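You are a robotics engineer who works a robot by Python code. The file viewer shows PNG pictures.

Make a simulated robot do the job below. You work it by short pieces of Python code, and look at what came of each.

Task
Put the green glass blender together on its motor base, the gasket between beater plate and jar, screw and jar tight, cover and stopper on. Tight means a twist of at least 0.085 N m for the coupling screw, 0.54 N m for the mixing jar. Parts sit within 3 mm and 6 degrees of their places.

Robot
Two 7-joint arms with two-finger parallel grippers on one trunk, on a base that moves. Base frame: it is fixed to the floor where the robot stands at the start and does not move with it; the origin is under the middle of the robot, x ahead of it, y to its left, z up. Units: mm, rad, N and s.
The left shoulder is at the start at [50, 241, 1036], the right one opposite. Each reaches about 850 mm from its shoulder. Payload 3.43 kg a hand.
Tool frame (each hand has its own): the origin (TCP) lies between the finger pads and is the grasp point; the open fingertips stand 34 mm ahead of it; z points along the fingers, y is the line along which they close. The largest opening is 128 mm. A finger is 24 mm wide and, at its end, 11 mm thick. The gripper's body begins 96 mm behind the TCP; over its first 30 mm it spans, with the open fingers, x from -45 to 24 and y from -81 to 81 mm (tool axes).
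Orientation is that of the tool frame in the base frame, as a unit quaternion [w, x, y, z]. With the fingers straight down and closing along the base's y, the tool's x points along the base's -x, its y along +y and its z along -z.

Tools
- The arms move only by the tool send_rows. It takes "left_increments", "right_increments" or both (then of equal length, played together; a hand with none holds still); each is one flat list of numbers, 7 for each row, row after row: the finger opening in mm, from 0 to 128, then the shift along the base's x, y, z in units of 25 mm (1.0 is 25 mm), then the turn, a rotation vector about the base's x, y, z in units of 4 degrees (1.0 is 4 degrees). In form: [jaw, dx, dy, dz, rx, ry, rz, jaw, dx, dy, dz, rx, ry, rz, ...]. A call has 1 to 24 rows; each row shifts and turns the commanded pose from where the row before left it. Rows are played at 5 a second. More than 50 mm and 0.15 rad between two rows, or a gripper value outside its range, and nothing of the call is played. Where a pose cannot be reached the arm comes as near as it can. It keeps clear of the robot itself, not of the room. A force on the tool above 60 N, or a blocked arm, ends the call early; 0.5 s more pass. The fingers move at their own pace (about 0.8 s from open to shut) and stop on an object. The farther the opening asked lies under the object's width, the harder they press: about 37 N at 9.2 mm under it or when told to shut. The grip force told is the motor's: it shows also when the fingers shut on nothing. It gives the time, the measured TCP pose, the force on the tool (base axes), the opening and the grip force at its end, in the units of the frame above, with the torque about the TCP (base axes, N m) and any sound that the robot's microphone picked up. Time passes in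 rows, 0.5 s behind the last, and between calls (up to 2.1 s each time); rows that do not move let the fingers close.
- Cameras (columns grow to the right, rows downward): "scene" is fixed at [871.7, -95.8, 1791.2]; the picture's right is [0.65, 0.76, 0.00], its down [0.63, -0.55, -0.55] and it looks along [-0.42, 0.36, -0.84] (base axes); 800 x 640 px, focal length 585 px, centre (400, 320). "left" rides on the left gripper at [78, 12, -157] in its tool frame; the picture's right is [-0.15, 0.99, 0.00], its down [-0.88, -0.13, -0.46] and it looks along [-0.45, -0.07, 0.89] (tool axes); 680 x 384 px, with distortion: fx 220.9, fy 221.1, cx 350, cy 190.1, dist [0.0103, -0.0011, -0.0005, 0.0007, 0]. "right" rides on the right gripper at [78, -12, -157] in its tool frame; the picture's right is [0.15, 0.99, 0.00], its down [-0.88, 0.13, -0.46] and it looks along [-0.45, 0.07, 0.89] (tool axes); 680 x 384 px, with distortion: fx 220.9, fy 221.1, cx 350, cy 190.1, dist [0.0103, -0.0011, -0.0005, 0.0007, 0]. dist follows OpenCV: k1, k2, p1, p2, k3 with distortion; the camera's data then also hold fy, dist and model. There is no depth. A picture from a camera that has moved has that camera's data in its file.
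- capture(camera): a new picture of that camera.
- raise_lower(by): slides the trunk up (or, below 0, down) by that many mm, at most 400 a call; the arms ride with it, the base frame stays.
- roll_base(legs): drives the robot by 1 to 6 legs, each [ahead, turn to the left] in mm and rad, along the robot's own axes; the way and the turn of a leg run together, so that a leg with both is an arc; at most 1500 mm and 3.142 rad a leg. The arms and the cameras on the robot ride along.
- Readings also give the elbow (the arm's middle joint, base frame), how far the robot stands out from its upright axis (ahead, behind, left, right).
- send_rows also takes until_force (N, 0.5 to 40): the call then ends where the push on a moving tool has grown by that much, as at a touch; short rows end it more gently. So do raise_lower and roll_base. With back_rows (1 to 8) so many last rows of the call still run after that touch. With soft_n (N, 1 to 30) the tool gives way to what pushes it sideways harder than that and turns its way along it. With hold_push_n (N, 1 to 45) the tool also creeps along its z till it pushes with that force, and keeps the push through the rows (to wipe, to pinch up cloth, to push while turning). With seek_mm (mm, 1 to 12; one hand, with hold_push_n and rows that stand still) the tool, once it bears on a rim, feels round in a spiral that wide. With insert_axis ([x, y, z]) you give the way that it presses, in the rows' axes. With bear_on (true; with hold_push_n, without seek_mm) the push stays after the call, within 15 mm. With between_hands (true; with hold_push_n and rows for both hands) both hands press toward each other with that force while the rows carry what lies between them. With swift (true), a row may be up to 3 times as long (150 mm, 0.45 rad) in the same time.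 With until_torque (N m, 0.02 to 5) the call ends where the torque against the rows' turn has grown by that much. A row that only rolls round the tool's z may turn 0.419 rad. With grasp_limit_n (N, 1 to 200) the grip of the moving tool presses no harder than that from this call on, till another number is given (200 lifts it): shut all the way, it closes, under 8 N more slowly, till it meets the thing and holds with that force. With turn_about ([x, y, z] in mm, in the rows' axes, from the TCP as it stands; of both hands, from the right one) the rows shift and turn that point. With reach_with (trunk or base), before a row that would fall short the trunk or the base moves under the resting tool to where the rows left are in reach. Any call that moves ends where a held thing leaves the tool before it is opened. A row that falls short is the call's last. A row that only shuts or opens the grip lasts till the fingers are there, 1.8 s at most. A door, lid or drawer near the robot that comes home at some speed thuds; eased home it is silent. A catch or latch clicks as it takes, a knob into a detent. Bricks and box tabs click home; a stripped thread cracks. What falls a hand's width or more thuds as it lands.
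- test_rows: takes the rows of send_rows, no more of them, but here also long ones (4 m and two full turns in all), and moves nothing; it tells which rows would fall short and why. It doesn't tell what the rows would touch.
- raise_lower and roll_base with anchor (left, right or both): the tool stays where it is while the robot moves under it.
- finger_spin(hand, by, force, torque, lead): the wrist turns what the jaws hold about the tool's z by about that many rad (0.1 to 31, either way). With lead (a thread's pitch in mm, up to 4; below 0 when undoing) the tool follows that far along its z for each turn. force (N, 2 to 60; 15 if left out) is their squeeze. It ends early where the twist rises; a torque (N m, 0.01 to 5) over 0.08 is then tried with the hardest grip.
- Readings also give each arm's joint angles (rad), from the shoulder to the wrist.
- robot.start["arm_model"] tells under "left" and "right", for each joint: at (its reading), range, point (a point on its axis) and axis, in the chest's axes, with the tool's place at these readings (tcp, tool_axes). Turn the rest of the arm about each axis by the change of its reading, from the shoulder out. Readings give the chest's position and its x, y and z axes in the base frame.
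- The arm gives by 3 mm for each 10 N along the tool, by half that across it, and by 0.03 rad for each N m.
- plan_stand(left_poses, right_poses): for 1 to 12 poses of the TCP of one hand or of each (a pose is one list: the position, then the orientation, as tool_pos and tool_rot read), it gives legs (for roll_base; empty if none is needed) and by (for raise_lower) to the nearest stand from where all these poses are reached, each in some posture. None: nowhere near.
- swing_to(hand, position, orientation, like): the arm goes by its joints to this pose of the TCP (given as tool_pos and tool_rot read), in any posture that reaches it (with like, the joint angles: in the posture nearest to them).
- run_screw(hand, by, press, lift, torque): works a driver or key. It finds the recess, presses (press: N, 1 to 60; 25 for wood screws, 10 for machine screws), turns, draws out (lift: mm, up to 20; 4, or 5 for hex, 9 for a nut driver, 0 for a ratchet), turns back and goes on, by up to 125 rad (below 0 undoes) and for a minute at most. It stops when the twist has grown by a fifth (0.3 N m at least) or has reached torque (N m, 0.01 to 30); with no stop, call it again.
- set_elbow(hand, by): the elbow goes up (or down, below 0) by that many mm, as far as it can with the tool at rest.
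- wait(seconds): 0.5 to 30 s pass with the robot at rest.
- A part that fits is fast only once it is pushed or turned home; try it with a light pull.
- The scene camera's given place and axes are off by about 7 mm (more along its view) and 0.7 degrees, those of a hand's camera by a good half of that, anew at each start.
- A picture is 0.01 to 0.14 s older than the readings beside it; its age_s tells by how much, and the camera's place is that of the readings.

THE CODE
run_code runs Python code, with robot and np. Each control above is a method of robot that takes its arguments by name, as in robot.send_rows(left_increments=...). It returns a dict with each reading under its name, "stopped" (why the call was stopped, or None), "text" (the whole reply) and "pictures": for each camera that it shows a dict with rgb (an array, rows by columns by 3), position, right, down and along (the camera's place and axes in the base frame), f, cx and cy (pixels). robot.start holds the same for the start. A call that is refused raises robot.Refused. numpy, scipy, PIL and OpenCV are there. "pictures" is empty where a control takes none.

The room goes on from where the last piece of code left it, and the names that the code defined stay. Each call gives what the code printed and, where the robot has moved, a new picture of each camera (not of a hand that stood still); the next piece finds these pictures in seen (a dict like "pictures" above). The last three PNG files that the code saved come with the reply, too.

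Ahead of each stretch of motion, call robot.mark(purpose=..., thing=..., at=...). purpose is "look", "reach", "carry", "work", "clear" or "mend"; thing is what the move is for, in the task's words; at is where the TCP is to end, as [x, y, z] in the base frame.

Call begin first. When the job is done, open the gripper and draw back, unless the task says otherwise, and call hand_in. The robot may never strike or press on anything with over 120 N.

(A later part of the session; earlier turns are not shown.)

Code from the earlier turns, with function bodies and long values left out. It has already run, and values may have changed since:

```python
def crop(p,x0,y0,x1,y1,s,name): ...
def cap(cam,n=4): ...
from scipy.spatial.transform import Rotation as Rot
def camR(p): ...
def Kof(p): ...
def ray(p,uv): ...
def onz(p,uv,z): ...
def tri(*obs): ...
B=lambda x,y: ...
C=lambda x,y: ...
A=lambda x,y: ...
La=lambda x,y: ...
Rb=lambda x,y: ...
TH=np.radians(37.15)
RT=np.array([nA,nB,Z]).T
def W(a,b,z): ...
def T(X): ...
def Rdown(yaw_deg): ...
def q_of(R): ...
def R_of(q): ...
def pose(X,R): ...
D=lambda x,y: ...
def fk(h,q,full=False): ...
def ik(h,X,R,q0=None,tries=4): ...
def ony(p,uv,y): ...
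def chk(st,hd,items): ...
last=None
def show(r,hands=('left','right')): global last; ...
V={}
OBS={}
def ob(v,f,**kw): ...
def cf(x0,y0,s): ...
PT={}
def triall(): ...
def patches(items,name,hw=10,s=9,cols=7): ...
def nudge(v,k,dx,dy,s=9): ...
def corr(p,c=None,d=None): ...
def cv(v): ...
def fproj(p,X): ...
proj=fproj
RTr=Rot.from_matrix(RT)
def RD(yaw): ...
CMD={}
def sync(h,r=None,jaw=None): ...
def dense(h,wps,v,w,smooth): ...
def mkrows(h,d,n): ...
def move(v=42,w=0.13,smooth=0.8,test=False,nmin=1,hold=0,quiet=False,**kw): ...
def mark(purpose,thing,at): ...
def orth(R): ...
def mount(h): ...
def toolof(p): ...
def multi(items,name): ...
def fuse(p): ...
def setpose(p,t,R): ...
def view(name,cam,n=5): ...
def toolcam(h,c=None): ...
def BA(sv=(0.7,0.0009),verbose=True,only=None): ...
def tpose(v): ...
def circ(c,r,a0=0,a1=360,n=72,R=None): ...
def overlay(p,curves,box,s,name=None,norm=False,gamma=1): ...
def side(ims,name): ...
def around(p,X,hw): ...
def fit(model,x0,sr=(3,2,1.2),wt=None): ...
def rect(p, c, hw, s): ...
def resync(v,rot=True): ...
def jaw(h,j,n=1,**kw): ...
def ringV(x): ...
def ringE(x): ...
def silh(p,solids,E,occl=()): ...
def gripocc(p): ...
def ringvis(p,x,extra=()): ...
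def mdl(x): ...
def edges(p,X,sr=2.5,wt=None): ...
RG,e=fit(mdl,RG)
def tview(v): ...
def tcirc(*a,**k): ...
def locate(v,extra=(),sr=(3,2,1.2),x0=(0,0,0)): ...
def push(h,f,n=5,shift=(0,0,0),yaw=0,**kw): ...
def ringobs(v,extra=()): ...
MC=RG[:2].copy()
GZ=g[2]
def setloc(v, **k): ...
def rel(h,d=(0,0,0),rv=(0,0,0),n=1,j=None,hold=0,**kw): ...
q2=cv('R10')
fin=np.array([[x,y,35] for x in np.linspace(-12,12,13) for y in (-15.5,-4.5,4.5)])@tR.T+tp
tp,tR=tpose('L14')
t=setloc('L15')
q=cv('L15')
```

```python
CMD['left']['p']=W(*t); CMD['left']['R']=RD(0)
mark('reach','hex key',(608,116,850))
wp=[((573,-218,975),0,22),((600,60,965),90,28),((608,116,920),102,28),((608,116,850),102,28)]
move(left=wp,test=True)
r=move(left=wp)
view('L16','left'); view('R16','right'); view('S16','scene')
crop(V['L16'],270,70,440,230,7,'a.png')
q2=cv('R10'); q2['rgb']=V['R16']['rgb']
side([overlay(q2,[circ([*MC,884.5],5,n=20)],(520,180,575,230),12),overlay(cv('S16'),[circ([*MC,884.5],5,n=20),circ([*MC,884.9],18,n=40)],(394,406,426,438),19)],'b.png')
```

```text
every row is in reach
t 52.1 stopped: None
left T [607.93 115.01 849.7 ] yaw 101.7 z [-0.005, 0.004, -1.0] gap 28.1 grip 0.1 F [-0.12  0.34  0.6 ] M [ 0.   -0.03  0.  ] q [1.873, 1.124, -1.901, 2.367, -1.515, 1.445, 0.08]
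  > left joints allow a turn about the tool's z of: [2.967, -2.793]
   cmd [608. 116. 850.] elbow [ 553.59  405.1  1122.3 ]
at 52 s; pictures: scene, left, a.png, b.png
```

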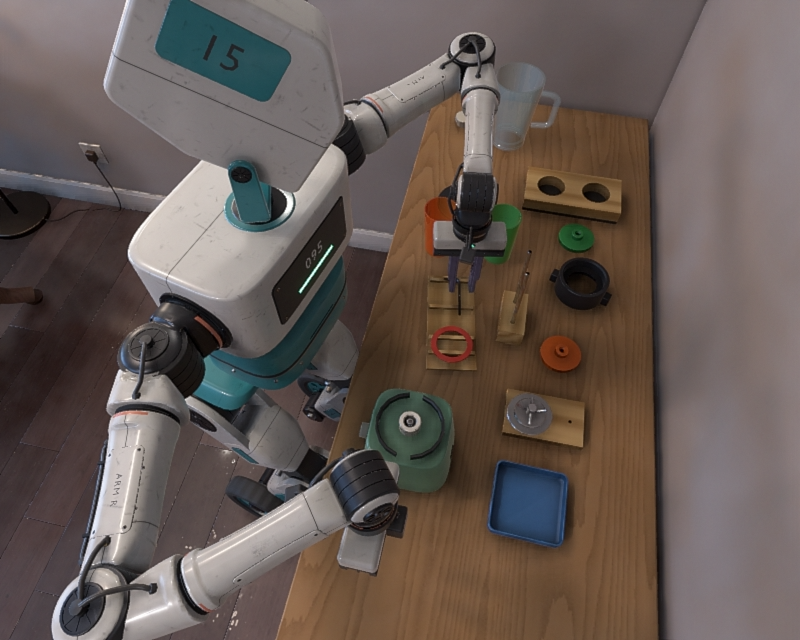

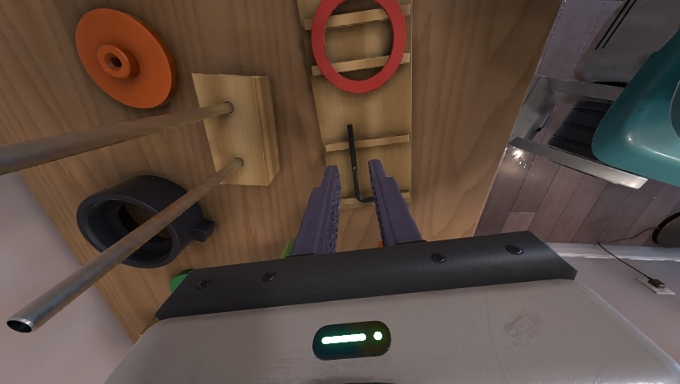

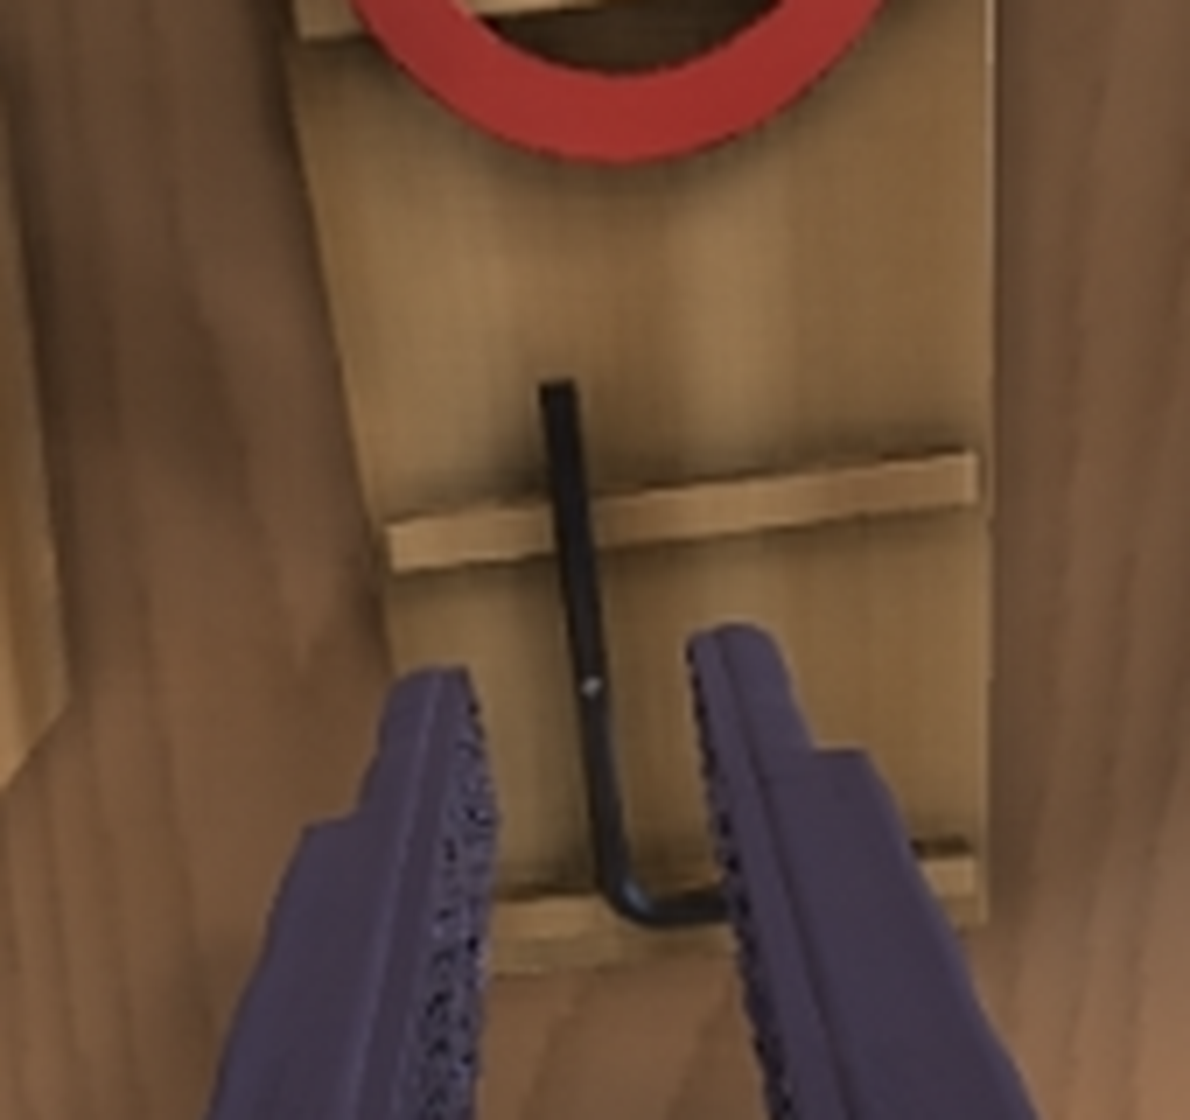

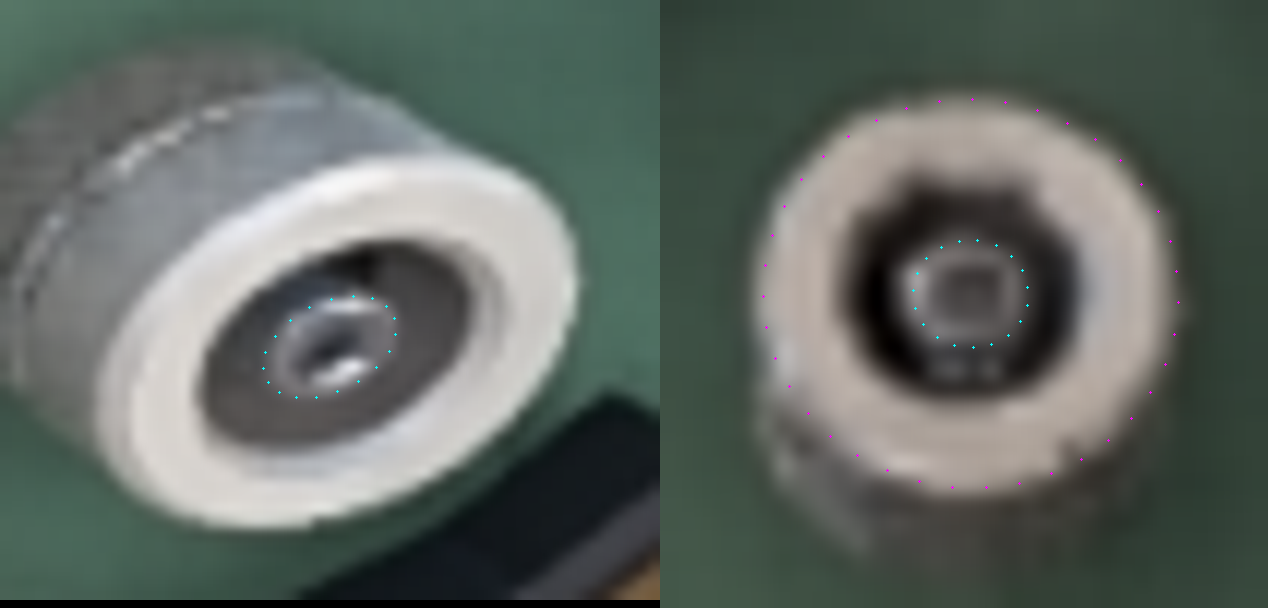

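```python
K=cf(270,70,7)
ob('L16',K,keytip=(557,381))
new=[('L16','straw1'),('L16','olid'),('L9','keytip'),('L9','keyshort'),('L9','rack1'),('L9','rack2'),('L9','rack3'),('L5','olid'),('L5','blk1'),('L5','blk4')]
for v,k in new: OBS[(v,k)]=proj(cv(v),PT[k])[0]
patches([(v,k,OBS[(v,k)]) for v,k in new+[('L16','keytip')]],'a.png')
q=cv('L16')
for nm,uv,z in [('tip',(557,381),772.5),('mid',(591,686),772.5),('nearbend',(610,865),772.5),('short',(720,905),772.5),('rib a',(392,570),770),('rib b',(977,499),770),('rib2',(975,856),770)]: print(nm,T(onz(q,K(*uv),z)))
print(T(PT['keytip']),T(PT['keyshort']),[T(PT['rack%d'%i]) for i in (1,2,3,4)],T(tpose('L16')[0]))
```

```text
tip [614.31  77.92 772.5 ]
mid [606.12 125.76 772.5 ]
nearbend [600.72 158.37 772.5 ]
short [580.97 165.25 772.5 ]
rib a [638.76 108.84 770.  ]
rib b [548.08  92.71 770.  ]
rib2 [537.3  154.67 770.  ]
[616.26  77.79 773.16] [568.13 163.1  772.46] [array([532.12, 171.33, 762.36]), array([572.61, -54.02, 761.71]), array([669.75, -36.47, 763.01]), array([629.62, 188.89, 763.  ])] [608.18 115.34 850.07]
at 52 s; pictures: a.png
```

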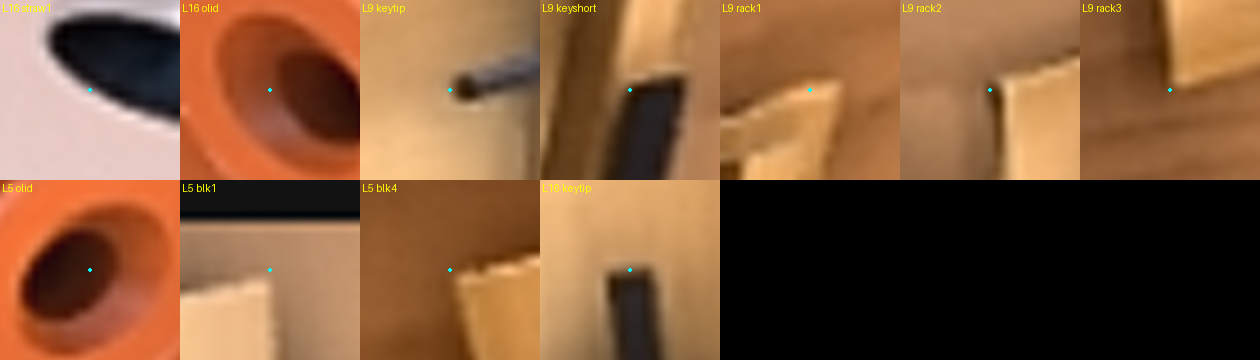

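```python
OBS[('L16','straw1')]+=np.array([36,-22])/9
nudge('L16','olid',22,-2); nudge('L9','keytip',13,-2); nudge('L9','keyshort',27,-7); nudge('L9','rack1',30,-9); nudge('L9','rack2',10,-9); nudge('L9','rack3',7,-2); nudge('L5','olid',6,4); nudge('L5','blk1',0,10); nudge('L5','blk4',4,4); nudge('L16','keytip',0,2)
BA(only=['L16','L9','R4','keytip','keyshort','rack1','rack2','rack3','rack4','g0','g1','g2','g3','hub','blk2','blk3'])
q=cv('L16'); kz=T(PT['keytip'])[2]
for nm,uv,z in [('tip',(557,381),kz),('mid',(591,686),kz),('nearbend',(610,865),kz),('short',(720,905),kz),('rib a',(392,570),kz-2.5),('rib b',(977,499),kz-2.5),('rib2',(975,856),kz-2.5)]: print(nm,T(onz(q,K(*uv),z)))
print(T(tpose('L16')[0]))
patches([(v,k,OBS[(v,k)]) for v,k in new+[('L16','keytip')]],'a.png',hw=14,s=7)
```

```text
scene [ 3.12 -0.83  7.1   7.41  3.25  4.7 ] +- [2.07 2.11 1.45 1.94 1.91 1.44]
left [ -4.31   0.12  -1.77 -11.38  -0.5   -2.26] +- [0.39 0.36 0.61 1.23 1.39 1.23]
right [-1.24 -1.53  6.82 -2.82 -3.76 -4.32] +- [0.36 0.42 0.62 1.75 1.37 1.12]
L16 [-0.95  0.16  0.08 -0.28  0.43  0.55] rms 0.18 []
L9 [ 0.25 -0.26  0.6   0.48  0.59 -0.09] rms 0.22 []
R4 [-0.53 -0.26 -0.07 -0.39  0.02  0.32] rms 0.21 []
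blk2 [878.06 -66.85 773.8 ] [0.54 0.6  0.98]
blk3 [ 879.43 -156.83  774.23] [0.56 0.55 0.91]
g0 [ 622.98 -221.5   868.47] [0.33 0.34 0.65]
g1 [ 573.02 -171.87  868.8 ] [0.31 0.34 0.66]
g2 [ 523.36 -221.68  868.85] [0.33 0.33 0.66]
g3 [ 573.28 -271.38  868.48] [0.33 0.33 0.65]
hub [ 778.77 -113.29  804.26] [0.41 0.41 0.78]
keyshort [567.54 162.96 773.07] [0.54 0.67 1.04]
keytip [615.74  77.91 773.14] [0.43 0.53 0.96]
rack1 [531.57 171.1  763.17] [0.57 0.65 1.08]
rack2 [571.99 -53.91 761.74] [0.43 0.46 0.89]
rack3 [669.26 -36.49 762.99] [0.44 0.57 0.95]
rack4 [629.07 188.81 763.03] [0.61 0.99 1.64]
tip [615.51  77.87 773.14]
mid [607.34 125.53 773.14]
nearbend [601.95 158.   773.14]
short [582.28 164.8  773.14]
rib a [639.9  108.72 770.64]
rib b [549.56  92.53 770.64]
rib2 [538.83 154.18 770.64]
[609.2  115.53 850.04]
at 52 s; pictures: a.png
```

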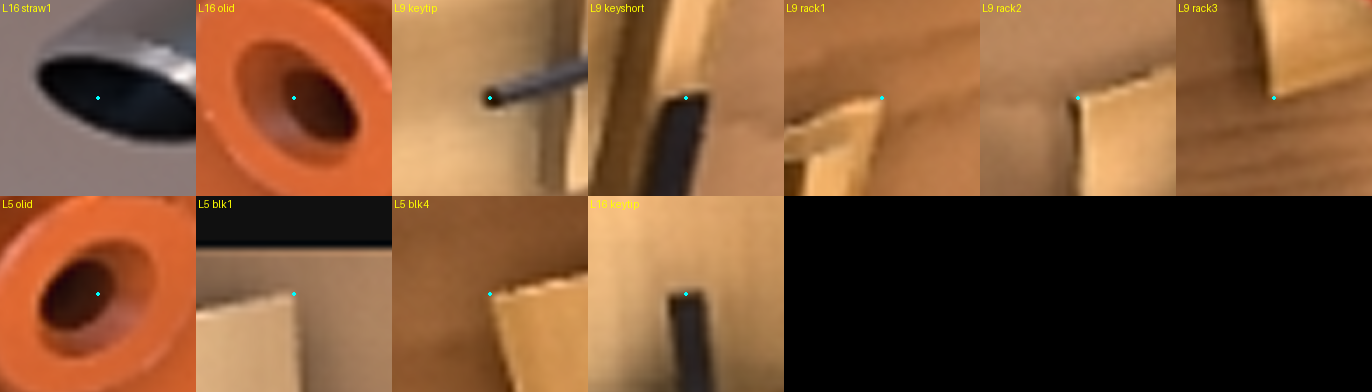

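```python
nudge('L16','straw1',20,-5,7); BA(verbose=False)
g=np.mean([T(PT['g%d'%i]) for i in range(4)],0); RG[:2]=g[:2]; RG[5:7]+=g[2]-GZ; GZ=g[2]; MC=RG[:2].copy(); print(RG)
q=cv('L16'); kt=T(onz(q,K(557,381),773.1)); kb=T(onz(q,K(610,865),773.1)); kd=(kb-kt)/np.linalg.norm(kb-kt); KY=np.degrees(np.arctan2(kd[1],kd[0])); KG=kt+41.5*kd; print(kt,KY,KG)
resync('L16')
mark('reach','hex key',(KG[0],KG[1],802))
r=move(left=[((KG[0],KG[1],802),KY,18)],v=16)
r=jaw('left',0,grasp_limit_n=200)
view('L17','left')
mark('carry','hex key',(KG[0],KG[1],880))
r=move(left=[((KG[0],KG[1],880),KY)],v=30)
view('L18','left'); view('S18','scene')
side([overlay(cv(v),[],(305,115,415,235),6) for v in ('L17','L18')],'a.png')
```

```text
scene [ 4.01 -0.67  6.89  7.15  4.19  4.53] +- [2.08 2.11 1.45 1.94 1.91 1.44]
left [ -4.24   0.07  -1.96 -11.21  -0.24  -1.87] +- [0.39 0.36 0.61 1.23 1.39 1.22]
right [-1.28 -1.38  6.7  -3.48 -3.93 -4.24] +- [0.36 0.42 0.62 1.75 1.37 1.12]
[ 573.07 -221.62    0.06   53.43   58.24  862.74  874.61   11.97]
[615.36  77.77 773.1 ] 99.61476230688874 [608.43 118.68 773.1 ]
resync [ 1.06 -0.55  0.21] [ 3.92  4.56 -3.51]
t 53.6 stopped: None
left T [606.26 120.42 800.6 ] yaw 100.0 z [0.002, 0.001, -1.0] gap 20.4 grip 0.1 F [-0.16  0.12 -0.3 ] M [-0.    0.03  0.01] q [1.751, 1.129, -1.965, 2.367, -1.688, 1.354, 0.066]
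  > left joints allow a turn about the tool's z of: [2.967, -2.967]
   cmd [608.43 118.68 802.  ] elbow [ 554.07  409.38 1104.8 ]
t 54.4 stopped: None
left T [606.26 120.42 800.6 ] yaw 99.4 z [0.003, -0.001, -1.0] gap 4.7 grip 37.4 F [ 0.06  0.08 -0.2 ] M [ 0.04  0.01 -0.02] q [1.751, 1.129, -1.965, 2.367, -1.688, 1.354, 0.058]
  > left joints allow a turn about the tool's z of: [2.967, -2.967]
t 55.9 stopped: None
left T [605.99 119.74 878.  ] yaw 99.4 z [0.004, -0.002, -1.0] gap 4.7 grip 37.4 F [ 0.2 -0.4 -0.7] M [-0.01 -0.   -0.02] q [1.95, 1.147, -1.854, 2.375, -1.422, 1.504, 0.023]
  > left joints allow a turn about the tool's z of: [2.967, -2.967]
   cmd [608.43 118.68 880.  ] elbow [ 544.2   415.22 1132.  ]
at 56 s; pictures: scene, left, a.png
```

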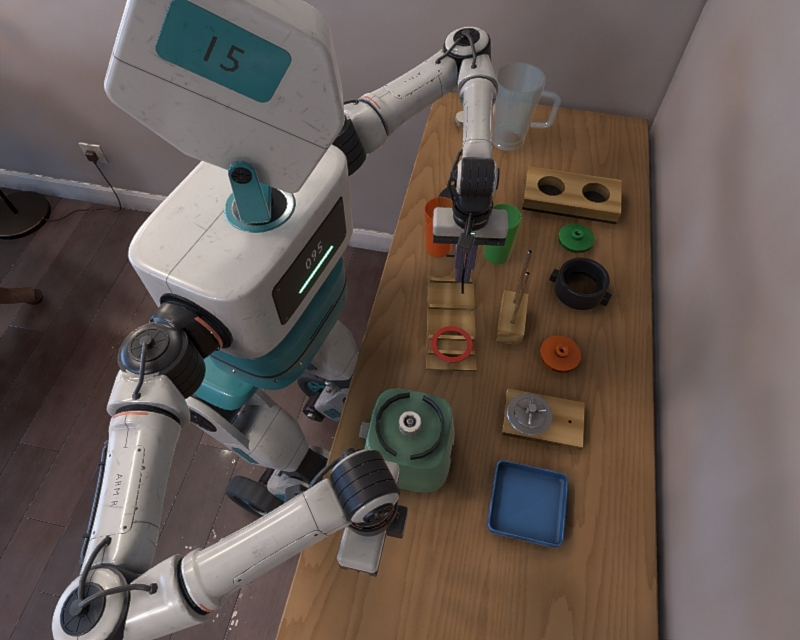

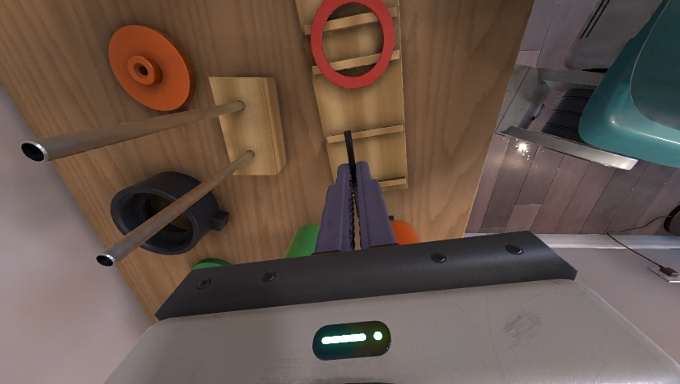

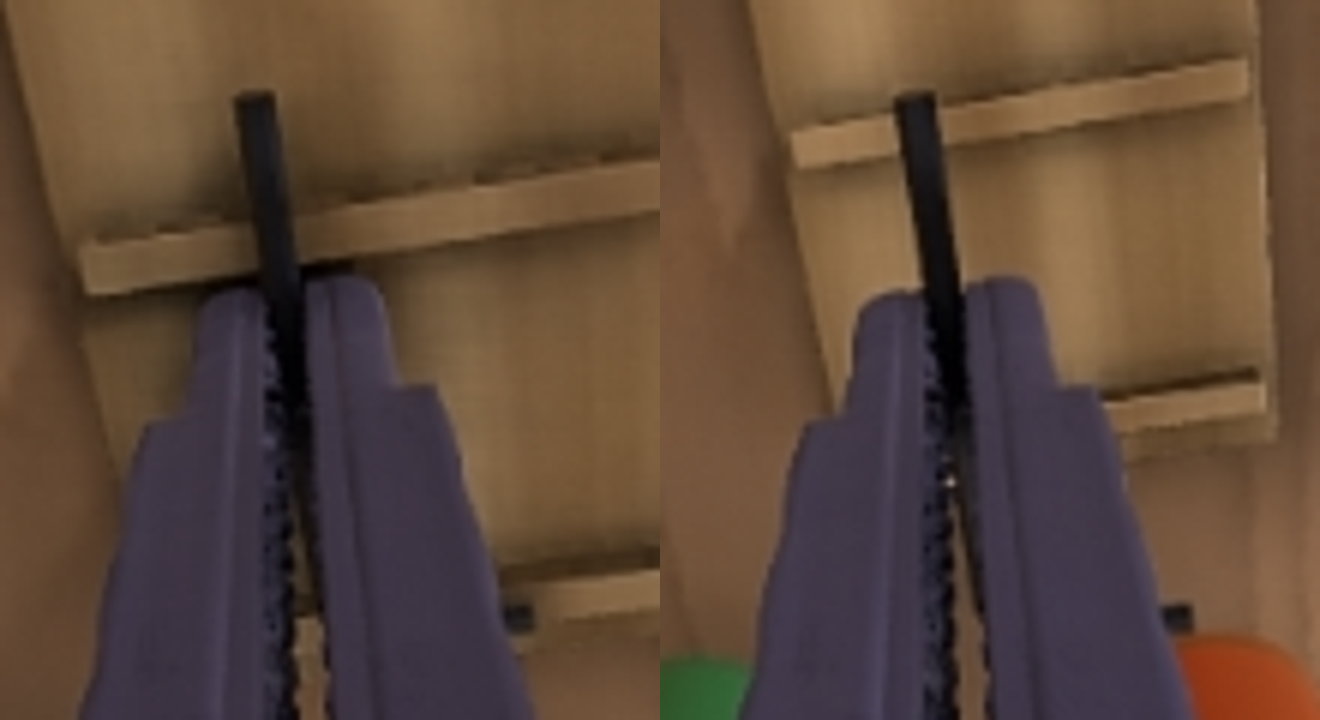

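```python
KP=T(tpose('L17')[0]); print('pick pose',KP, T(tpose('L18')[0]))
q=tview('L18'); kzt=KP[2]-773.1
print('tip in tool',onz(q,(305+255/6,115+93/6),kzt),'short end',onz(q,(305+532/6,115+618/6),kzt))
def RL(phi,tilt): return RTr*Rot.from_euler('z',phi,degrees=True)*Rot.from_euler('y',-tilt,degrees=True)*Rdown(0)
print(RT.T@RL(-60,90).as_matrix())
resync('L18'); CMD['right']['p']=tpose('R10')[0]; CMD['right']['R']=Rot.from_matrix(tpose('R10')[1])
st=T(last['chest position']); hd=np.degrees(last['robot x, y, heading'][2]-TH)
for phi,H in [(-60,(640,-170,1010)),(-60,(660,-200,1010)),(-70,(640,-200,1010))]:
    u=np.array([np.cos(np.radians(phi)),np.sin(np.radians(phi)),0]); H=np.array(H,float)
    chk(st,hd,[('left','ho',H-28*u,RTr.inv()*RL(phi,90)),('left','back',H-88*u,RTr.inv()*RL(phi,90)),('right','ho',H+[0,0,51],phi+90)])
    move(left=[((600,60,960),60),((620,-80,990),RL(-20,25)),(H-28*u,RL(phi,90))],test=True)
    move(right=[(H+[0,0,51],phi+90)],test=True)
```

```text
pick pose [606.41 120.45 801.59] [606.56 120.09 878.44]
tip in tool [42.35  0.12 28.49] short end [-50.55  32.84  28.49]
[[-0.    0.87  0.5 ]
 [ 0.    0.5  -0.87]
 [-1.   -0.   -0.  ]]
resync [-1.87  1.41 -1.56] [-1.3  -3.91 -3.1 ]
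left ho  [ 0.1   0.24 -0.51  2.51  0.42 -0.86 -0.01] 14.8 0.0 [411.68 227.9  783.36]
left back  [-0.08  0.4  -0.32  2.51  0.82 -0.65 -0.28] 56.21 0.0 [373.21 288.27 794.42]
right ho 30 [ 2.14  0.28 -1.62  1.52 -1.03  1.7  -2.63] 0.0 0.3 [ 473.35 -415.18 1246.96]
left hand would fall short: row 19, 20, 21, 22, 23, 24 (row 19: joint 4 at its end (1 is at the shoulder); short by 8.0 mm and 0.209 rad; the last pose is in reach with the trunk moved by 50.0 mm; with reach_with the robot looks for a place from which the rows are in reach)
every row is in reach
left ho  [ 1.1   0.74 -1.45  2.45 -0.25 -0.86  1.39] 0.01 0.06 [606.03 317.25 977.17]
left back  [ 0.03  0.27 -0.42  2.51  0.58 -0.8  -0.13] 31.91 0.0 [394.05 243.17 783.23]
right ho 30 [ 2.13  0.32 -1.65  1.46 -1.05  1.72 -2.73] 0.0 0.27 [ 470.72 -426.87 1241.4 ]
left hand would fall short: row 19, 20, 21, 22, 23, 24 (row 19: joint 4 at its end (1 is at the shoulder); short by 4.0 mm and 0.07 rad; another posture of the arm reaches the last pose; with reach_with the robot looks for a place from which the rows are in reach)
every row is in reach
left ho  [ 1.04  0.84 -1.35  2.43 -0.14 -0.56  1.3 ] 0.0 0.08 [588.25 344.3  974.99]
left back  [ 0.24  0.71 -0.52  2.51  0.78 -0.55  0.11] 16.81 0.0 [465.92 350.35 853.24]
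right ho 20 [ 2.17  0.35 -1.68  1.55 -1.01  1.69 -2.52] 0.0 0.32 [ 458.77 -435.39 1250.7 ]
left hand would fall short: row 19, 20, 21, 22, 23, 24 (row 19: joint 4 at its end (1 is at the shoulder); short by 9.0 mm and 0.175 rad; another posture of the arm reaches the last pose; with reach_with the robot looks for a place from which the rows are in reach)
every row is in reach
at 56 s; pictures: scene
```

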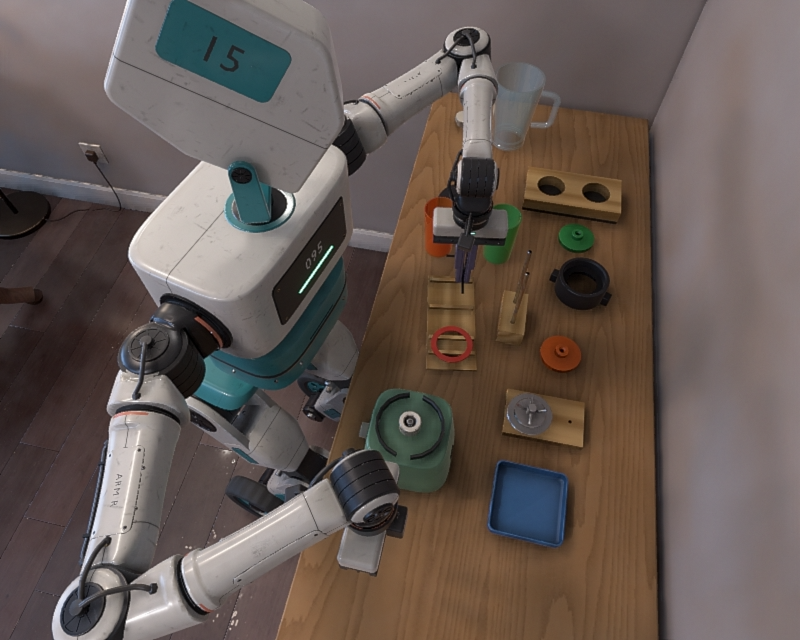

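```python
for phi,H in [(-60,(740,-220,1030)),(-65,(730,-210,1030))]:
    u=np.array([np.cos(np.radians(phi)),np.sin(np.radians(phi)),0]); H=np.array(H,float)
    chk(st,hd,[('left','ho',H-28*u,RTr.inv()*RL(phi,90)),('left','back',H-78*u,RTr.inv()*RL(phi,90)),('right','ho',H+[0,0,51],phi+90)])
    move(left=[((605,70,970),70),((670,-80,1020),RL(-15,25)),(H-28*u,RL(phi,90)),(H-78*u,RL(phi,90))],test=True)
    move(right=[(H+[0,0,51],phi+90)],test=True)
```

```text
left ho  [ 1.36  0.73 -1.54  2.2  -0.19 -0.65  1.56] 0.0 0.31 [ 626.76  308.81 1032.81]
left back  [ 1.11  0.87 -1.3   2.36 -0.07 -0.63  1.32] 0.0 0.15 [591.21 350.19 992.07]
right ho 30 [ 2.02  0.14 -1.55  0.98 -1.23  1.88 -3.  ] 0.01 0.0 [ 504.89 -379.78 1219.15]
every row is in reach
every row is in reach
left ho  [ 1.3   0.8  -1.47  2.21 -0.14 -0.49  1.5 ] 0.0 0.31 [ 613.82  329.93 1023.92]
left back  [ 1.12  0.96 -1.29  2.35 -0.03 -0.44  1.33] 0.0 0.17 [ 577.1   373.52 1003.85]
right ho 25 [ 2.11  0.15 -1.71  1.04 -1.08  1.8  -2.9 ] 0.0 0.1 [ 493.05 -378.63 1240.83]
every row is in reach
every row is in reach
at 56 s; pictures: scene
```

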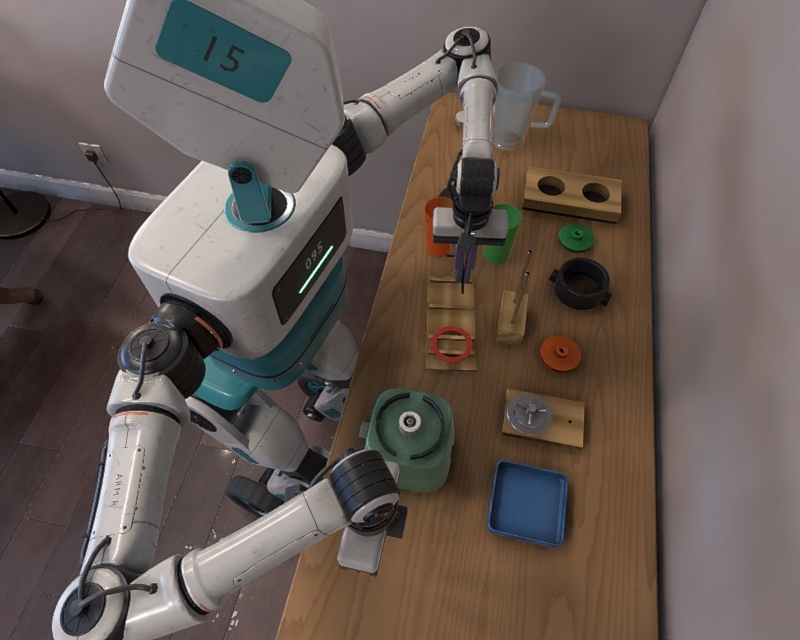

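```python
q=cv('S0'); print([T(onz(q,(438,247),755))],[T(onz(q,(441.5,209.5),z)) for z in (880,900)])
PHI=-70; u=np.array([np.cos(np.radians(PHI)),np.sin(np.radians(PHI)),0]); sa=np.array([-u[1],u[0],0]); H=np.array([715,-205,1040.])
mark('carry','hex key',H-28.5*u)
wl=[((605,70,975),70),((665,-80,1030),RL(-20,22)),((695,-150,1040),RL(-55,62))]
move(left=wl+[(H-28.5*u,RL(PHI,90))],test=True)
r=move(left=wl,right=[((590,-370,1070),12,30)])
if T(r['left_elbow'])[2]>1040 and not r['stopped']:
    r=move(left=[(H-28.5*u,RL(PHI,90))],right=[((600,-330,1095),18,30)])
    view('L19','left'); view('R19','right'); view('S19','scene')
```

```text
[array([536.84, 262.31, 755.  ])] [array([537.99, 259.63, 880.  ]), array([540.25, 240.7 , 900.  ])]
every row is in reach
t 62.0 stopped: None
left T [ 694.13 -151.92 1042.2 ] yaw -54.4 z [0.506, -0.722, -0.471] gap 4.7 grip 37.0 F [-0.18  0.26  0.  ] M [-0.    0.01  0.  ] q [1.791, 0.747, -1.531, 2.304, -2.253, 0.955, -2.002]
right T [ 591.96 -368.72 1070.2 ] yaw 12.0 z [0.003, -0.003, -1.0] gap 29.5 grip 0.1 F [-0.16  0.62 -0.1 ] M [-0.04 -0.03 -0.02] q [2.098, 0.841, -1.534, 1.752, -1.134, 1.916, -2.587]
  > left joints allow a turn about the tool's z of: [2.094, -6.109]
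  > right joints allow a turn about the tool's z of: [5.934, -0.349]
   cmd [ 695. -150. 1040.] elbow [ 625.62  314.39 1138.6 ]
   cmd [ 590. -370. 1070.] elbow [ 376.47 -547.33 1196.3 ]
t 63.8 stopped: None
left T [ 706.2  -181.01 1039.7 ] yaw -8.6 z [0.342, -0.94, -0.002] gap 4.7 grip 37.2 F [ 0.26  0.18 -0.4 ] M [ 0.01 -0.05  0.04] q [1.105, 0.81, -1.21, 2.208, -2.864, 0.375, -2.128]
right T [ 601.15 -330.26 1096.  ] yaw 17.9 z [-0.001, -0.004, -1.0] gap 29.5 grip 0.0 F [-0.38 -0.34 -0.1 ] M [ 0.   -0.03 -0.01] q [2.175, 0.71, -1.574, 1.667, -1.061, 1.904, -2.641]
  > left joints allow a turn about the tool's z of: [0.873, -4.538]
  > right joints allow a turn about the tool's z of: [6.109, -0.349]
   cmd [ 705.25 -178.22 1040.  ] elbow [597.44 337.62 986.3 ]
   cmd [ 600. -330. 1095.] elbow [ 398.88 -521.4  1224.2 ]
at 64 s; pictures: scene, right, left
```

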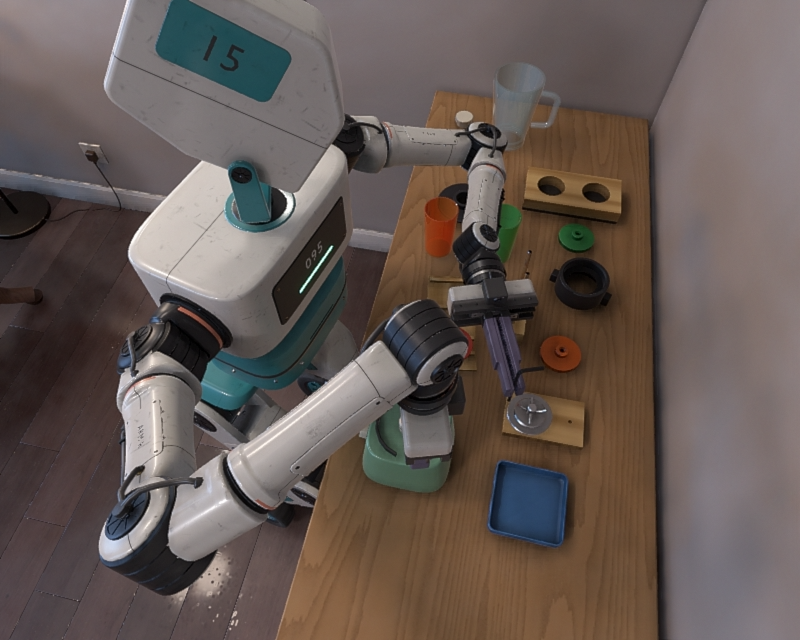

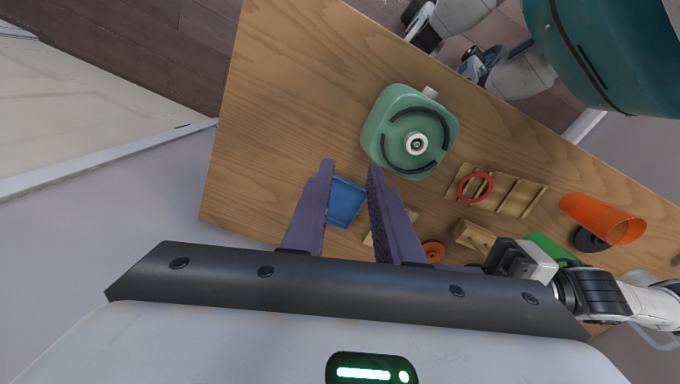

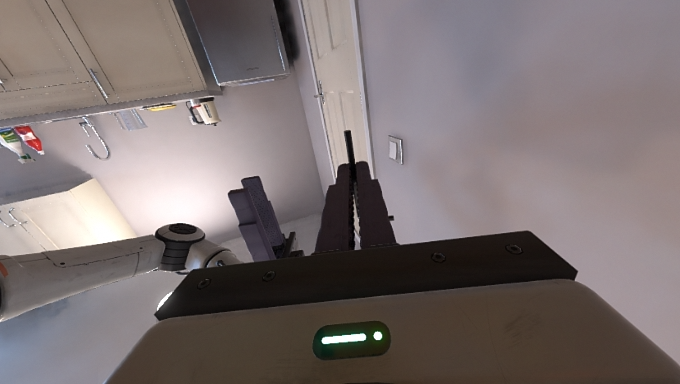

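```python
def keyL(v):
    tp,tR=tpose(v); return [T(tp+tR@np.array(x)) for x in ((42.35,0.1,28.5),(-49.5,0,28.5),(-50.5,32.8,28.5))]
print(keyL('L19'))
kt_,kb_,ks_=keyL('L19')
resync('R19')
mark('reach','hex key',kb_+[0,0,4])
r=move(right=[(kb_-70*sa+[0,0,4],20,30),(kb_-24*sa+[0,0,4],20,24)],v=30)
view('L20','left'); view('R20','right'); view('S20','scene')
def kcurve(k): 
    t=np.linspace(0,1,10)[:,None]; return np.r_[k[0]*(1-t)+k[1]*t,(k[1]*(1-t)+k[2]*t)[::3]]@RT.T
k=keyL('L20'); print(k)
side([overlay(cv('R20'),[kcurve(k)],(300,140,400,250),7),overlay(cv('L20'),[kcurve(k)],(300,120,410,245),6,gamma=.6)],'a.png')
overlay(cv('S19'),[kcurve(k)],(495,350,555,410),12,'b.png')
```

```text
[array([ 715.99, -207.86,  998.89]), array([ 716.3 , -207.9 , 1090.74]), array([ 747.12, -196.67, 1091.61])]
resync [1.37 0.42 1.48] [-2.97 -0.58 -1.99]
t 65.8 stopped: None
right T [ 693.39 -216.97 1093.6 ] yaw 20.2 z [-0.003, 0.007, -1.0] gap 23.6 grip 0.1 F [ 0.68 -0.26 -0.9 ] M [ 0.02  0.02 -0.02] q [2.107, 0.26, -1.592, 1.23, -1.105, 1.847, -2.69]
  > right joints allow a turn about the tool's z of: [6.109, -0.349]
   cmd [ 693.74 -216.11 1094.74] elbow [ 482.8  -410.47 1239.8 ]
[array([ 715.62, -207.9 ,  998.83]), array([ 716.02, -208.04, 1090.68]), array([ 746.84, -196.8 , 1091.53])]
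at 66 s; pictures: scene, right, left, a.png, b.png
```

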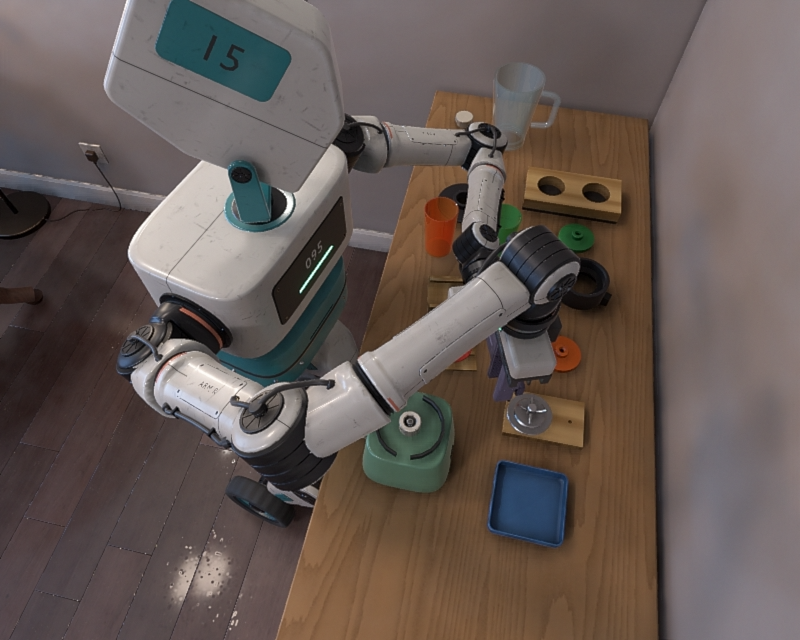

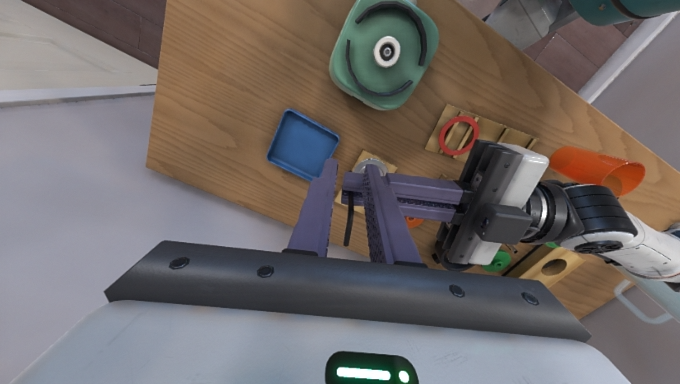

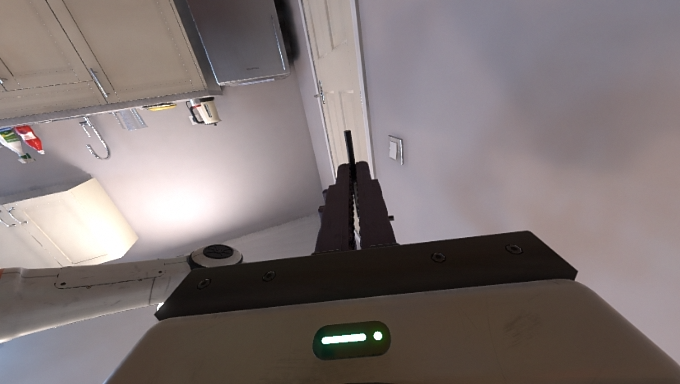

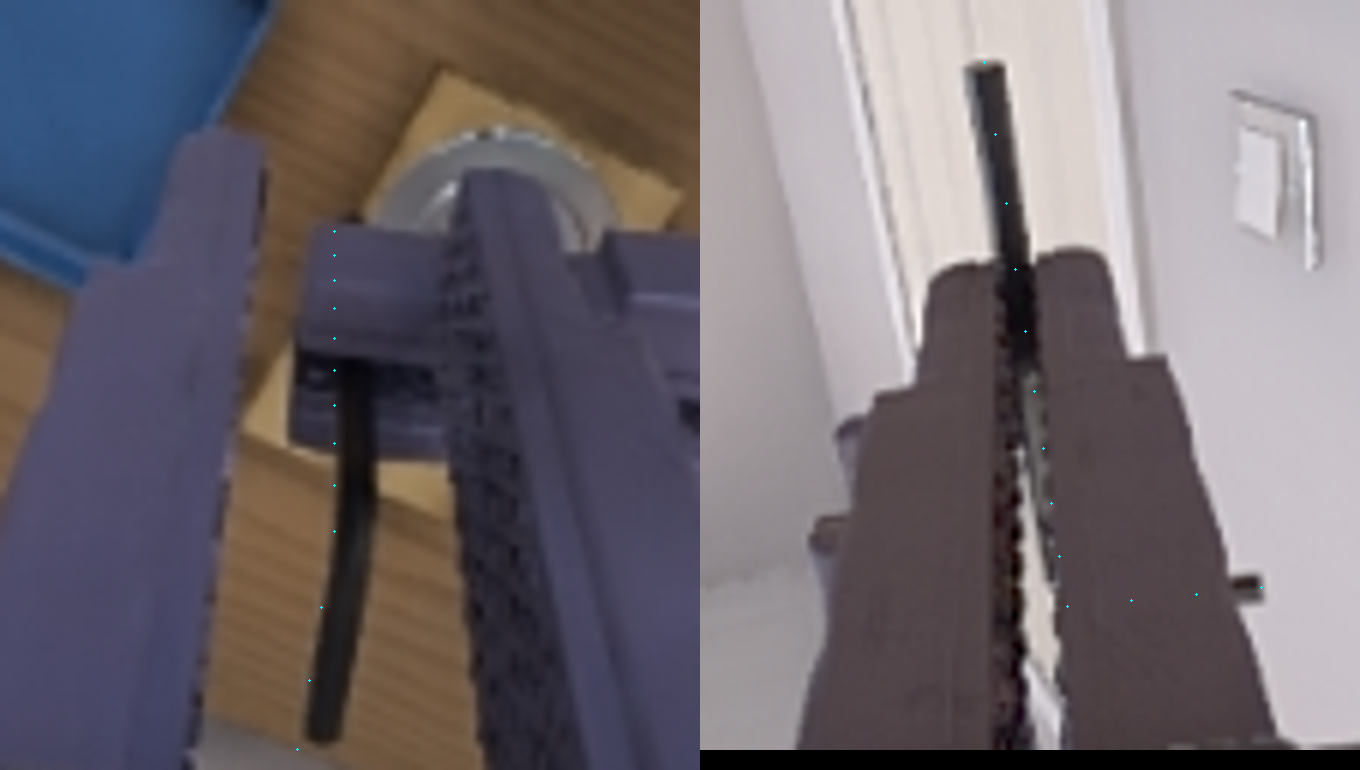

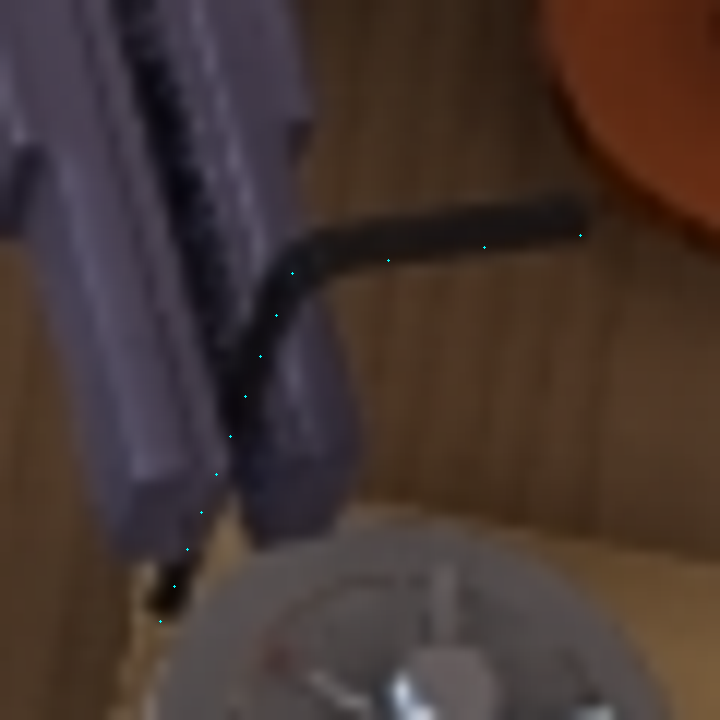

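```python
q=tview('R20'); tp,tR=tpose('R20'); print(T(tp))
kk=[tR.T@(W(*x)-tp) for x in k]; print(kk)
F_=cf(300,140,7)
pe=onz(q,F_(320,742),kk[2][2]); pm=onz(q,F_(357,400),32); pt=onz(q,F_(348,232),kk[0][2]); print(pe,pm,pt)
dy=np.mean([pe[1],pm[1]]); dx=kk[1][0]+0.5*(pe[0]-kk[2][0])
resync('R20')
tg=T(tp+tR@np.array([dx,dy,0])); tg[2]=1093.5; print(tg)
r=move(right=[(tg,20,16)],v=10)
view('L21','left'); view('R21','right')
k=keyL('L21'); tp,tR=tpose('R21'); print([tR.T@(W(*x)-tp) for x in k])
ax=np.array([[0,0,z] for z in range(0,100,8)]+[[-33,0,2]],float)
side([overlay(tview('R21'),[ax],(320,135,380,230),9,gamma=.7),overlay(cv('L21'),[np.array([[x,8,35] for x in (-12,12)])@tR.T+tp],(300,120,410,245),6,gamma=.6)],'a.png')
```

```text
[ 693.03 -217.72 1093.67]
[array([-24.76,   0.85,  94.8 ]), array([-24.92,   1.14,   2.95]), array([-57.72,   1.08,   2.04])]
[-56.04   3.71   2.04] [-22.73   3.78  32.  ] [-24.55   3.09  94.8 ]
resync [-0.71 -1.62 -1.07] [5.2  3.82 2.81]
[ 714.34 -205.91 1093.5 ]
t 67.0 stopped: None
right T [ 714.53 -203.64 1093.3 ] yaw 20.3 z [0.004, -0.001, -1.0] gap 16.6 grip 0.1 F [-0.7 -0.6  0.2] M [-0.01 -0.01 -0.01] q [2.094, 0.171, -1.599, 1.096, -1.134, 1.852, -2.744]
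  > right joints allow a turn about the tool's z of: [6.109, -0.175]
   cmd [ 714.34 -205.91 1093.5 ] elbow [ 493.68 -388.98 1236.9 ]
[array([ 1.35, -3.38, 94.58]), array([ 0.82, -3.79,  2.74]), array([-31.98,  -3.9 ,   1.96])]
at 67 s; pictures: scene, right, a.png
```

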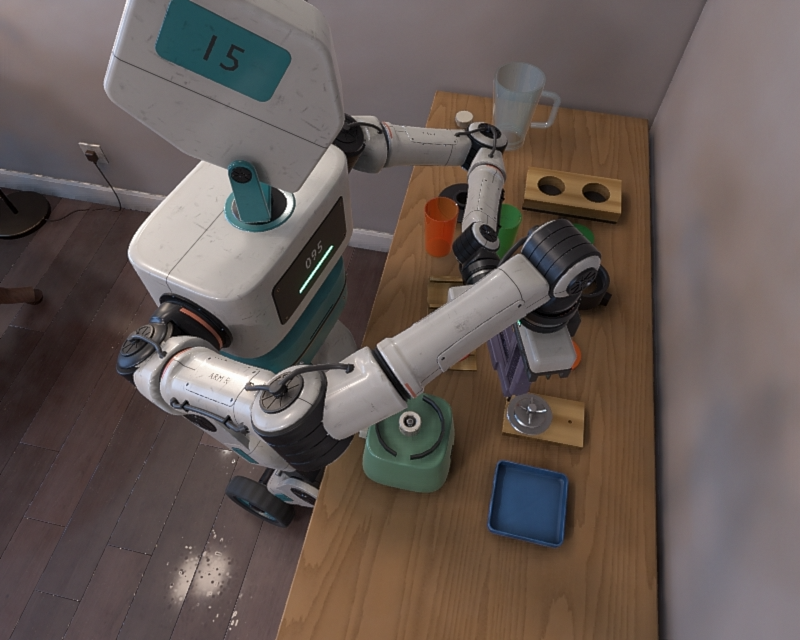

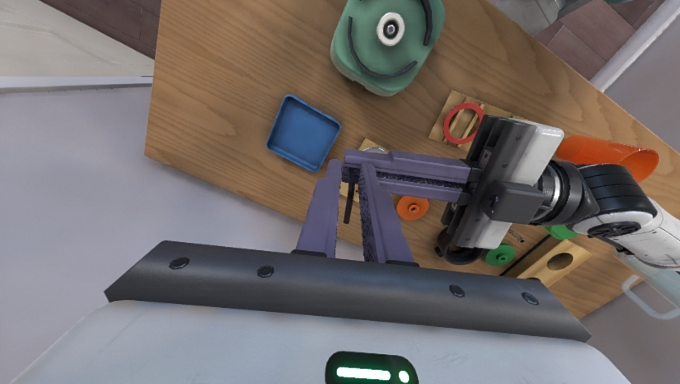

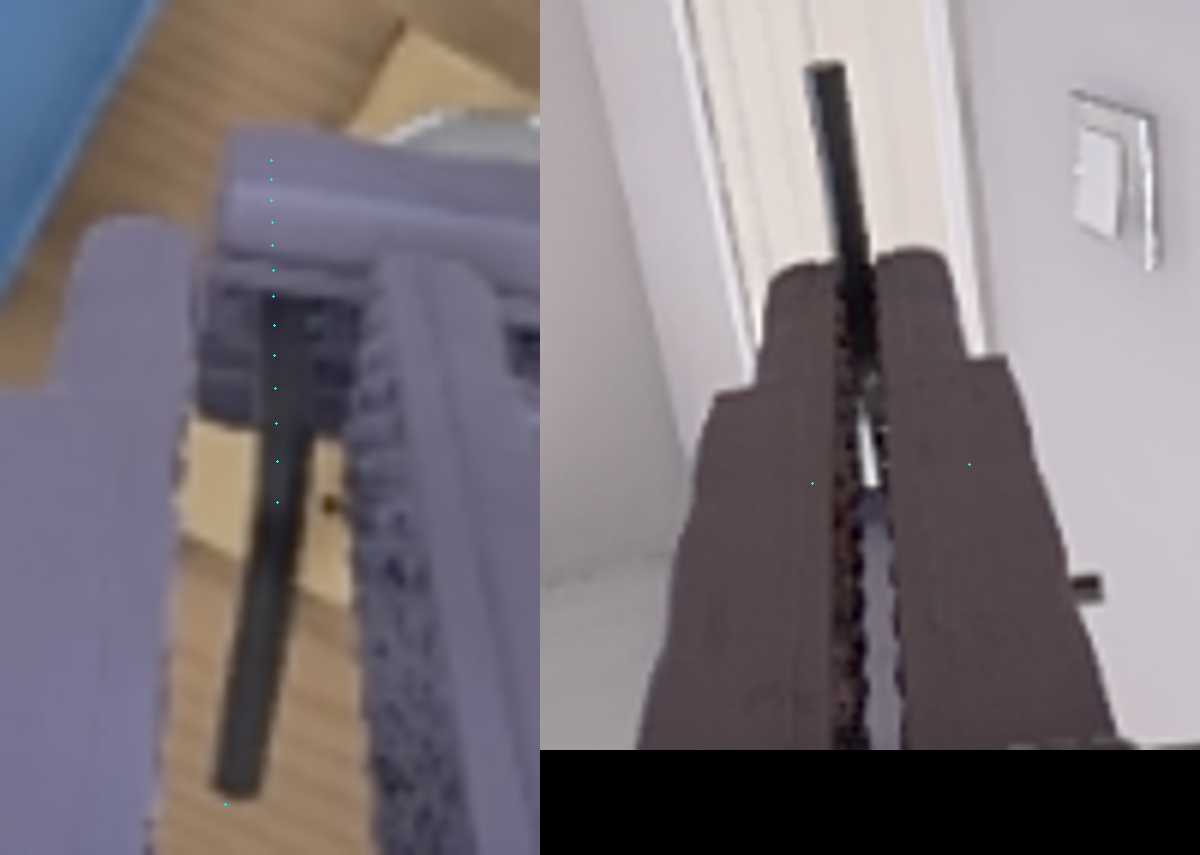

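```python
r=rel('right',-0.7*sa-0.9*u,n=1)
r=jaw('right',0,grasp_limit_n=200); show(r,('left',))
HO={h:dict(CMD[h]) for h in CMD}; view('R22','right'); view('L22','left')
if 3<r['right_finger_gap']<6.5:
    mark('clear','hex key',T(CMD['left']['p']))
    r=jaw('left',24)
    view('R23','right'); view('L23','left')
    tp,tR=tpose('R23')
    side([overlay(tview('R23'),[ax],(320,135,380,230),9,gamma=.7),overlay(cv('L23'),[ax@tR.T+tp],(300,120,410,245),6,gamma=.6)],'a.png')
    lp=T(CMD['left']['p'])
    move(left=[(lp-32*u+[0,0,0],RL(PHI,88)),((720,-130,1060),RL(-55,62))],test=True)
```

```text
t 67.4 stopped: None
right T [ 715.15 -204.48 1095.  ] yaw 20.3 z [0.006, -0.001, -1.0] gap 16.6 grip 0.1 F [ 0.2  0.1 -0.1] M [-0.01  0.01  0.03] q [2.096, 0.175, -1.597, 1.101, -1.134, 1.852, -2.74]
  > right joints allow a turn about the tool's z of: [6.109, -0.175]
t 68.2 stopped: None
right T [ 715.03 -204.14 1095.1 ] yaw 20.3 z [0.006, 0.001, -1.0] gap 4.3 grip 37.0 F [-0.36  0.02 -0.2 ] M [ 0.06  0.02 -0.02] q [2.096, 0.175, -1.597, 1.101, -1.133, 1.85, -2.74]
  > right joints allow a turn about the tool's z of: [6.109, -0.175]
t 68.2 stopped: None
left T [ 705.94 -181.19 1039.7 ] yaw -8.6 z [0.342, -0.94, -0.002] gap 4.7 grip 37.6 F [ 0.37 -1.16  0.1 ] M [ 0.01 -0.01  0.02] q [1.103, 0.81, -1.21, 2.208, -2.868, 0.377, -2.126]
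  > right joints allow a turn about the tool's z of: [6.109, -0.175]
t 69.0 stopped: None
left T [ 705.1  -178.17 1040.1 ] yaw -8.5 z [0.343, -0.939, -0.003] gap 24.6 grip 0.1 F [-0.94  0.08  0.1 ] M [-0.01  0.02  0.03] q [1.101, 0.813, -1.21, 2.21, -2.868, 0.375, -2.126]
  > left joints allow a turn about the tool's z of: [0.873, -4.538]
every row is in reach
at 69 s; pictures: scene, right, left, a.png
```

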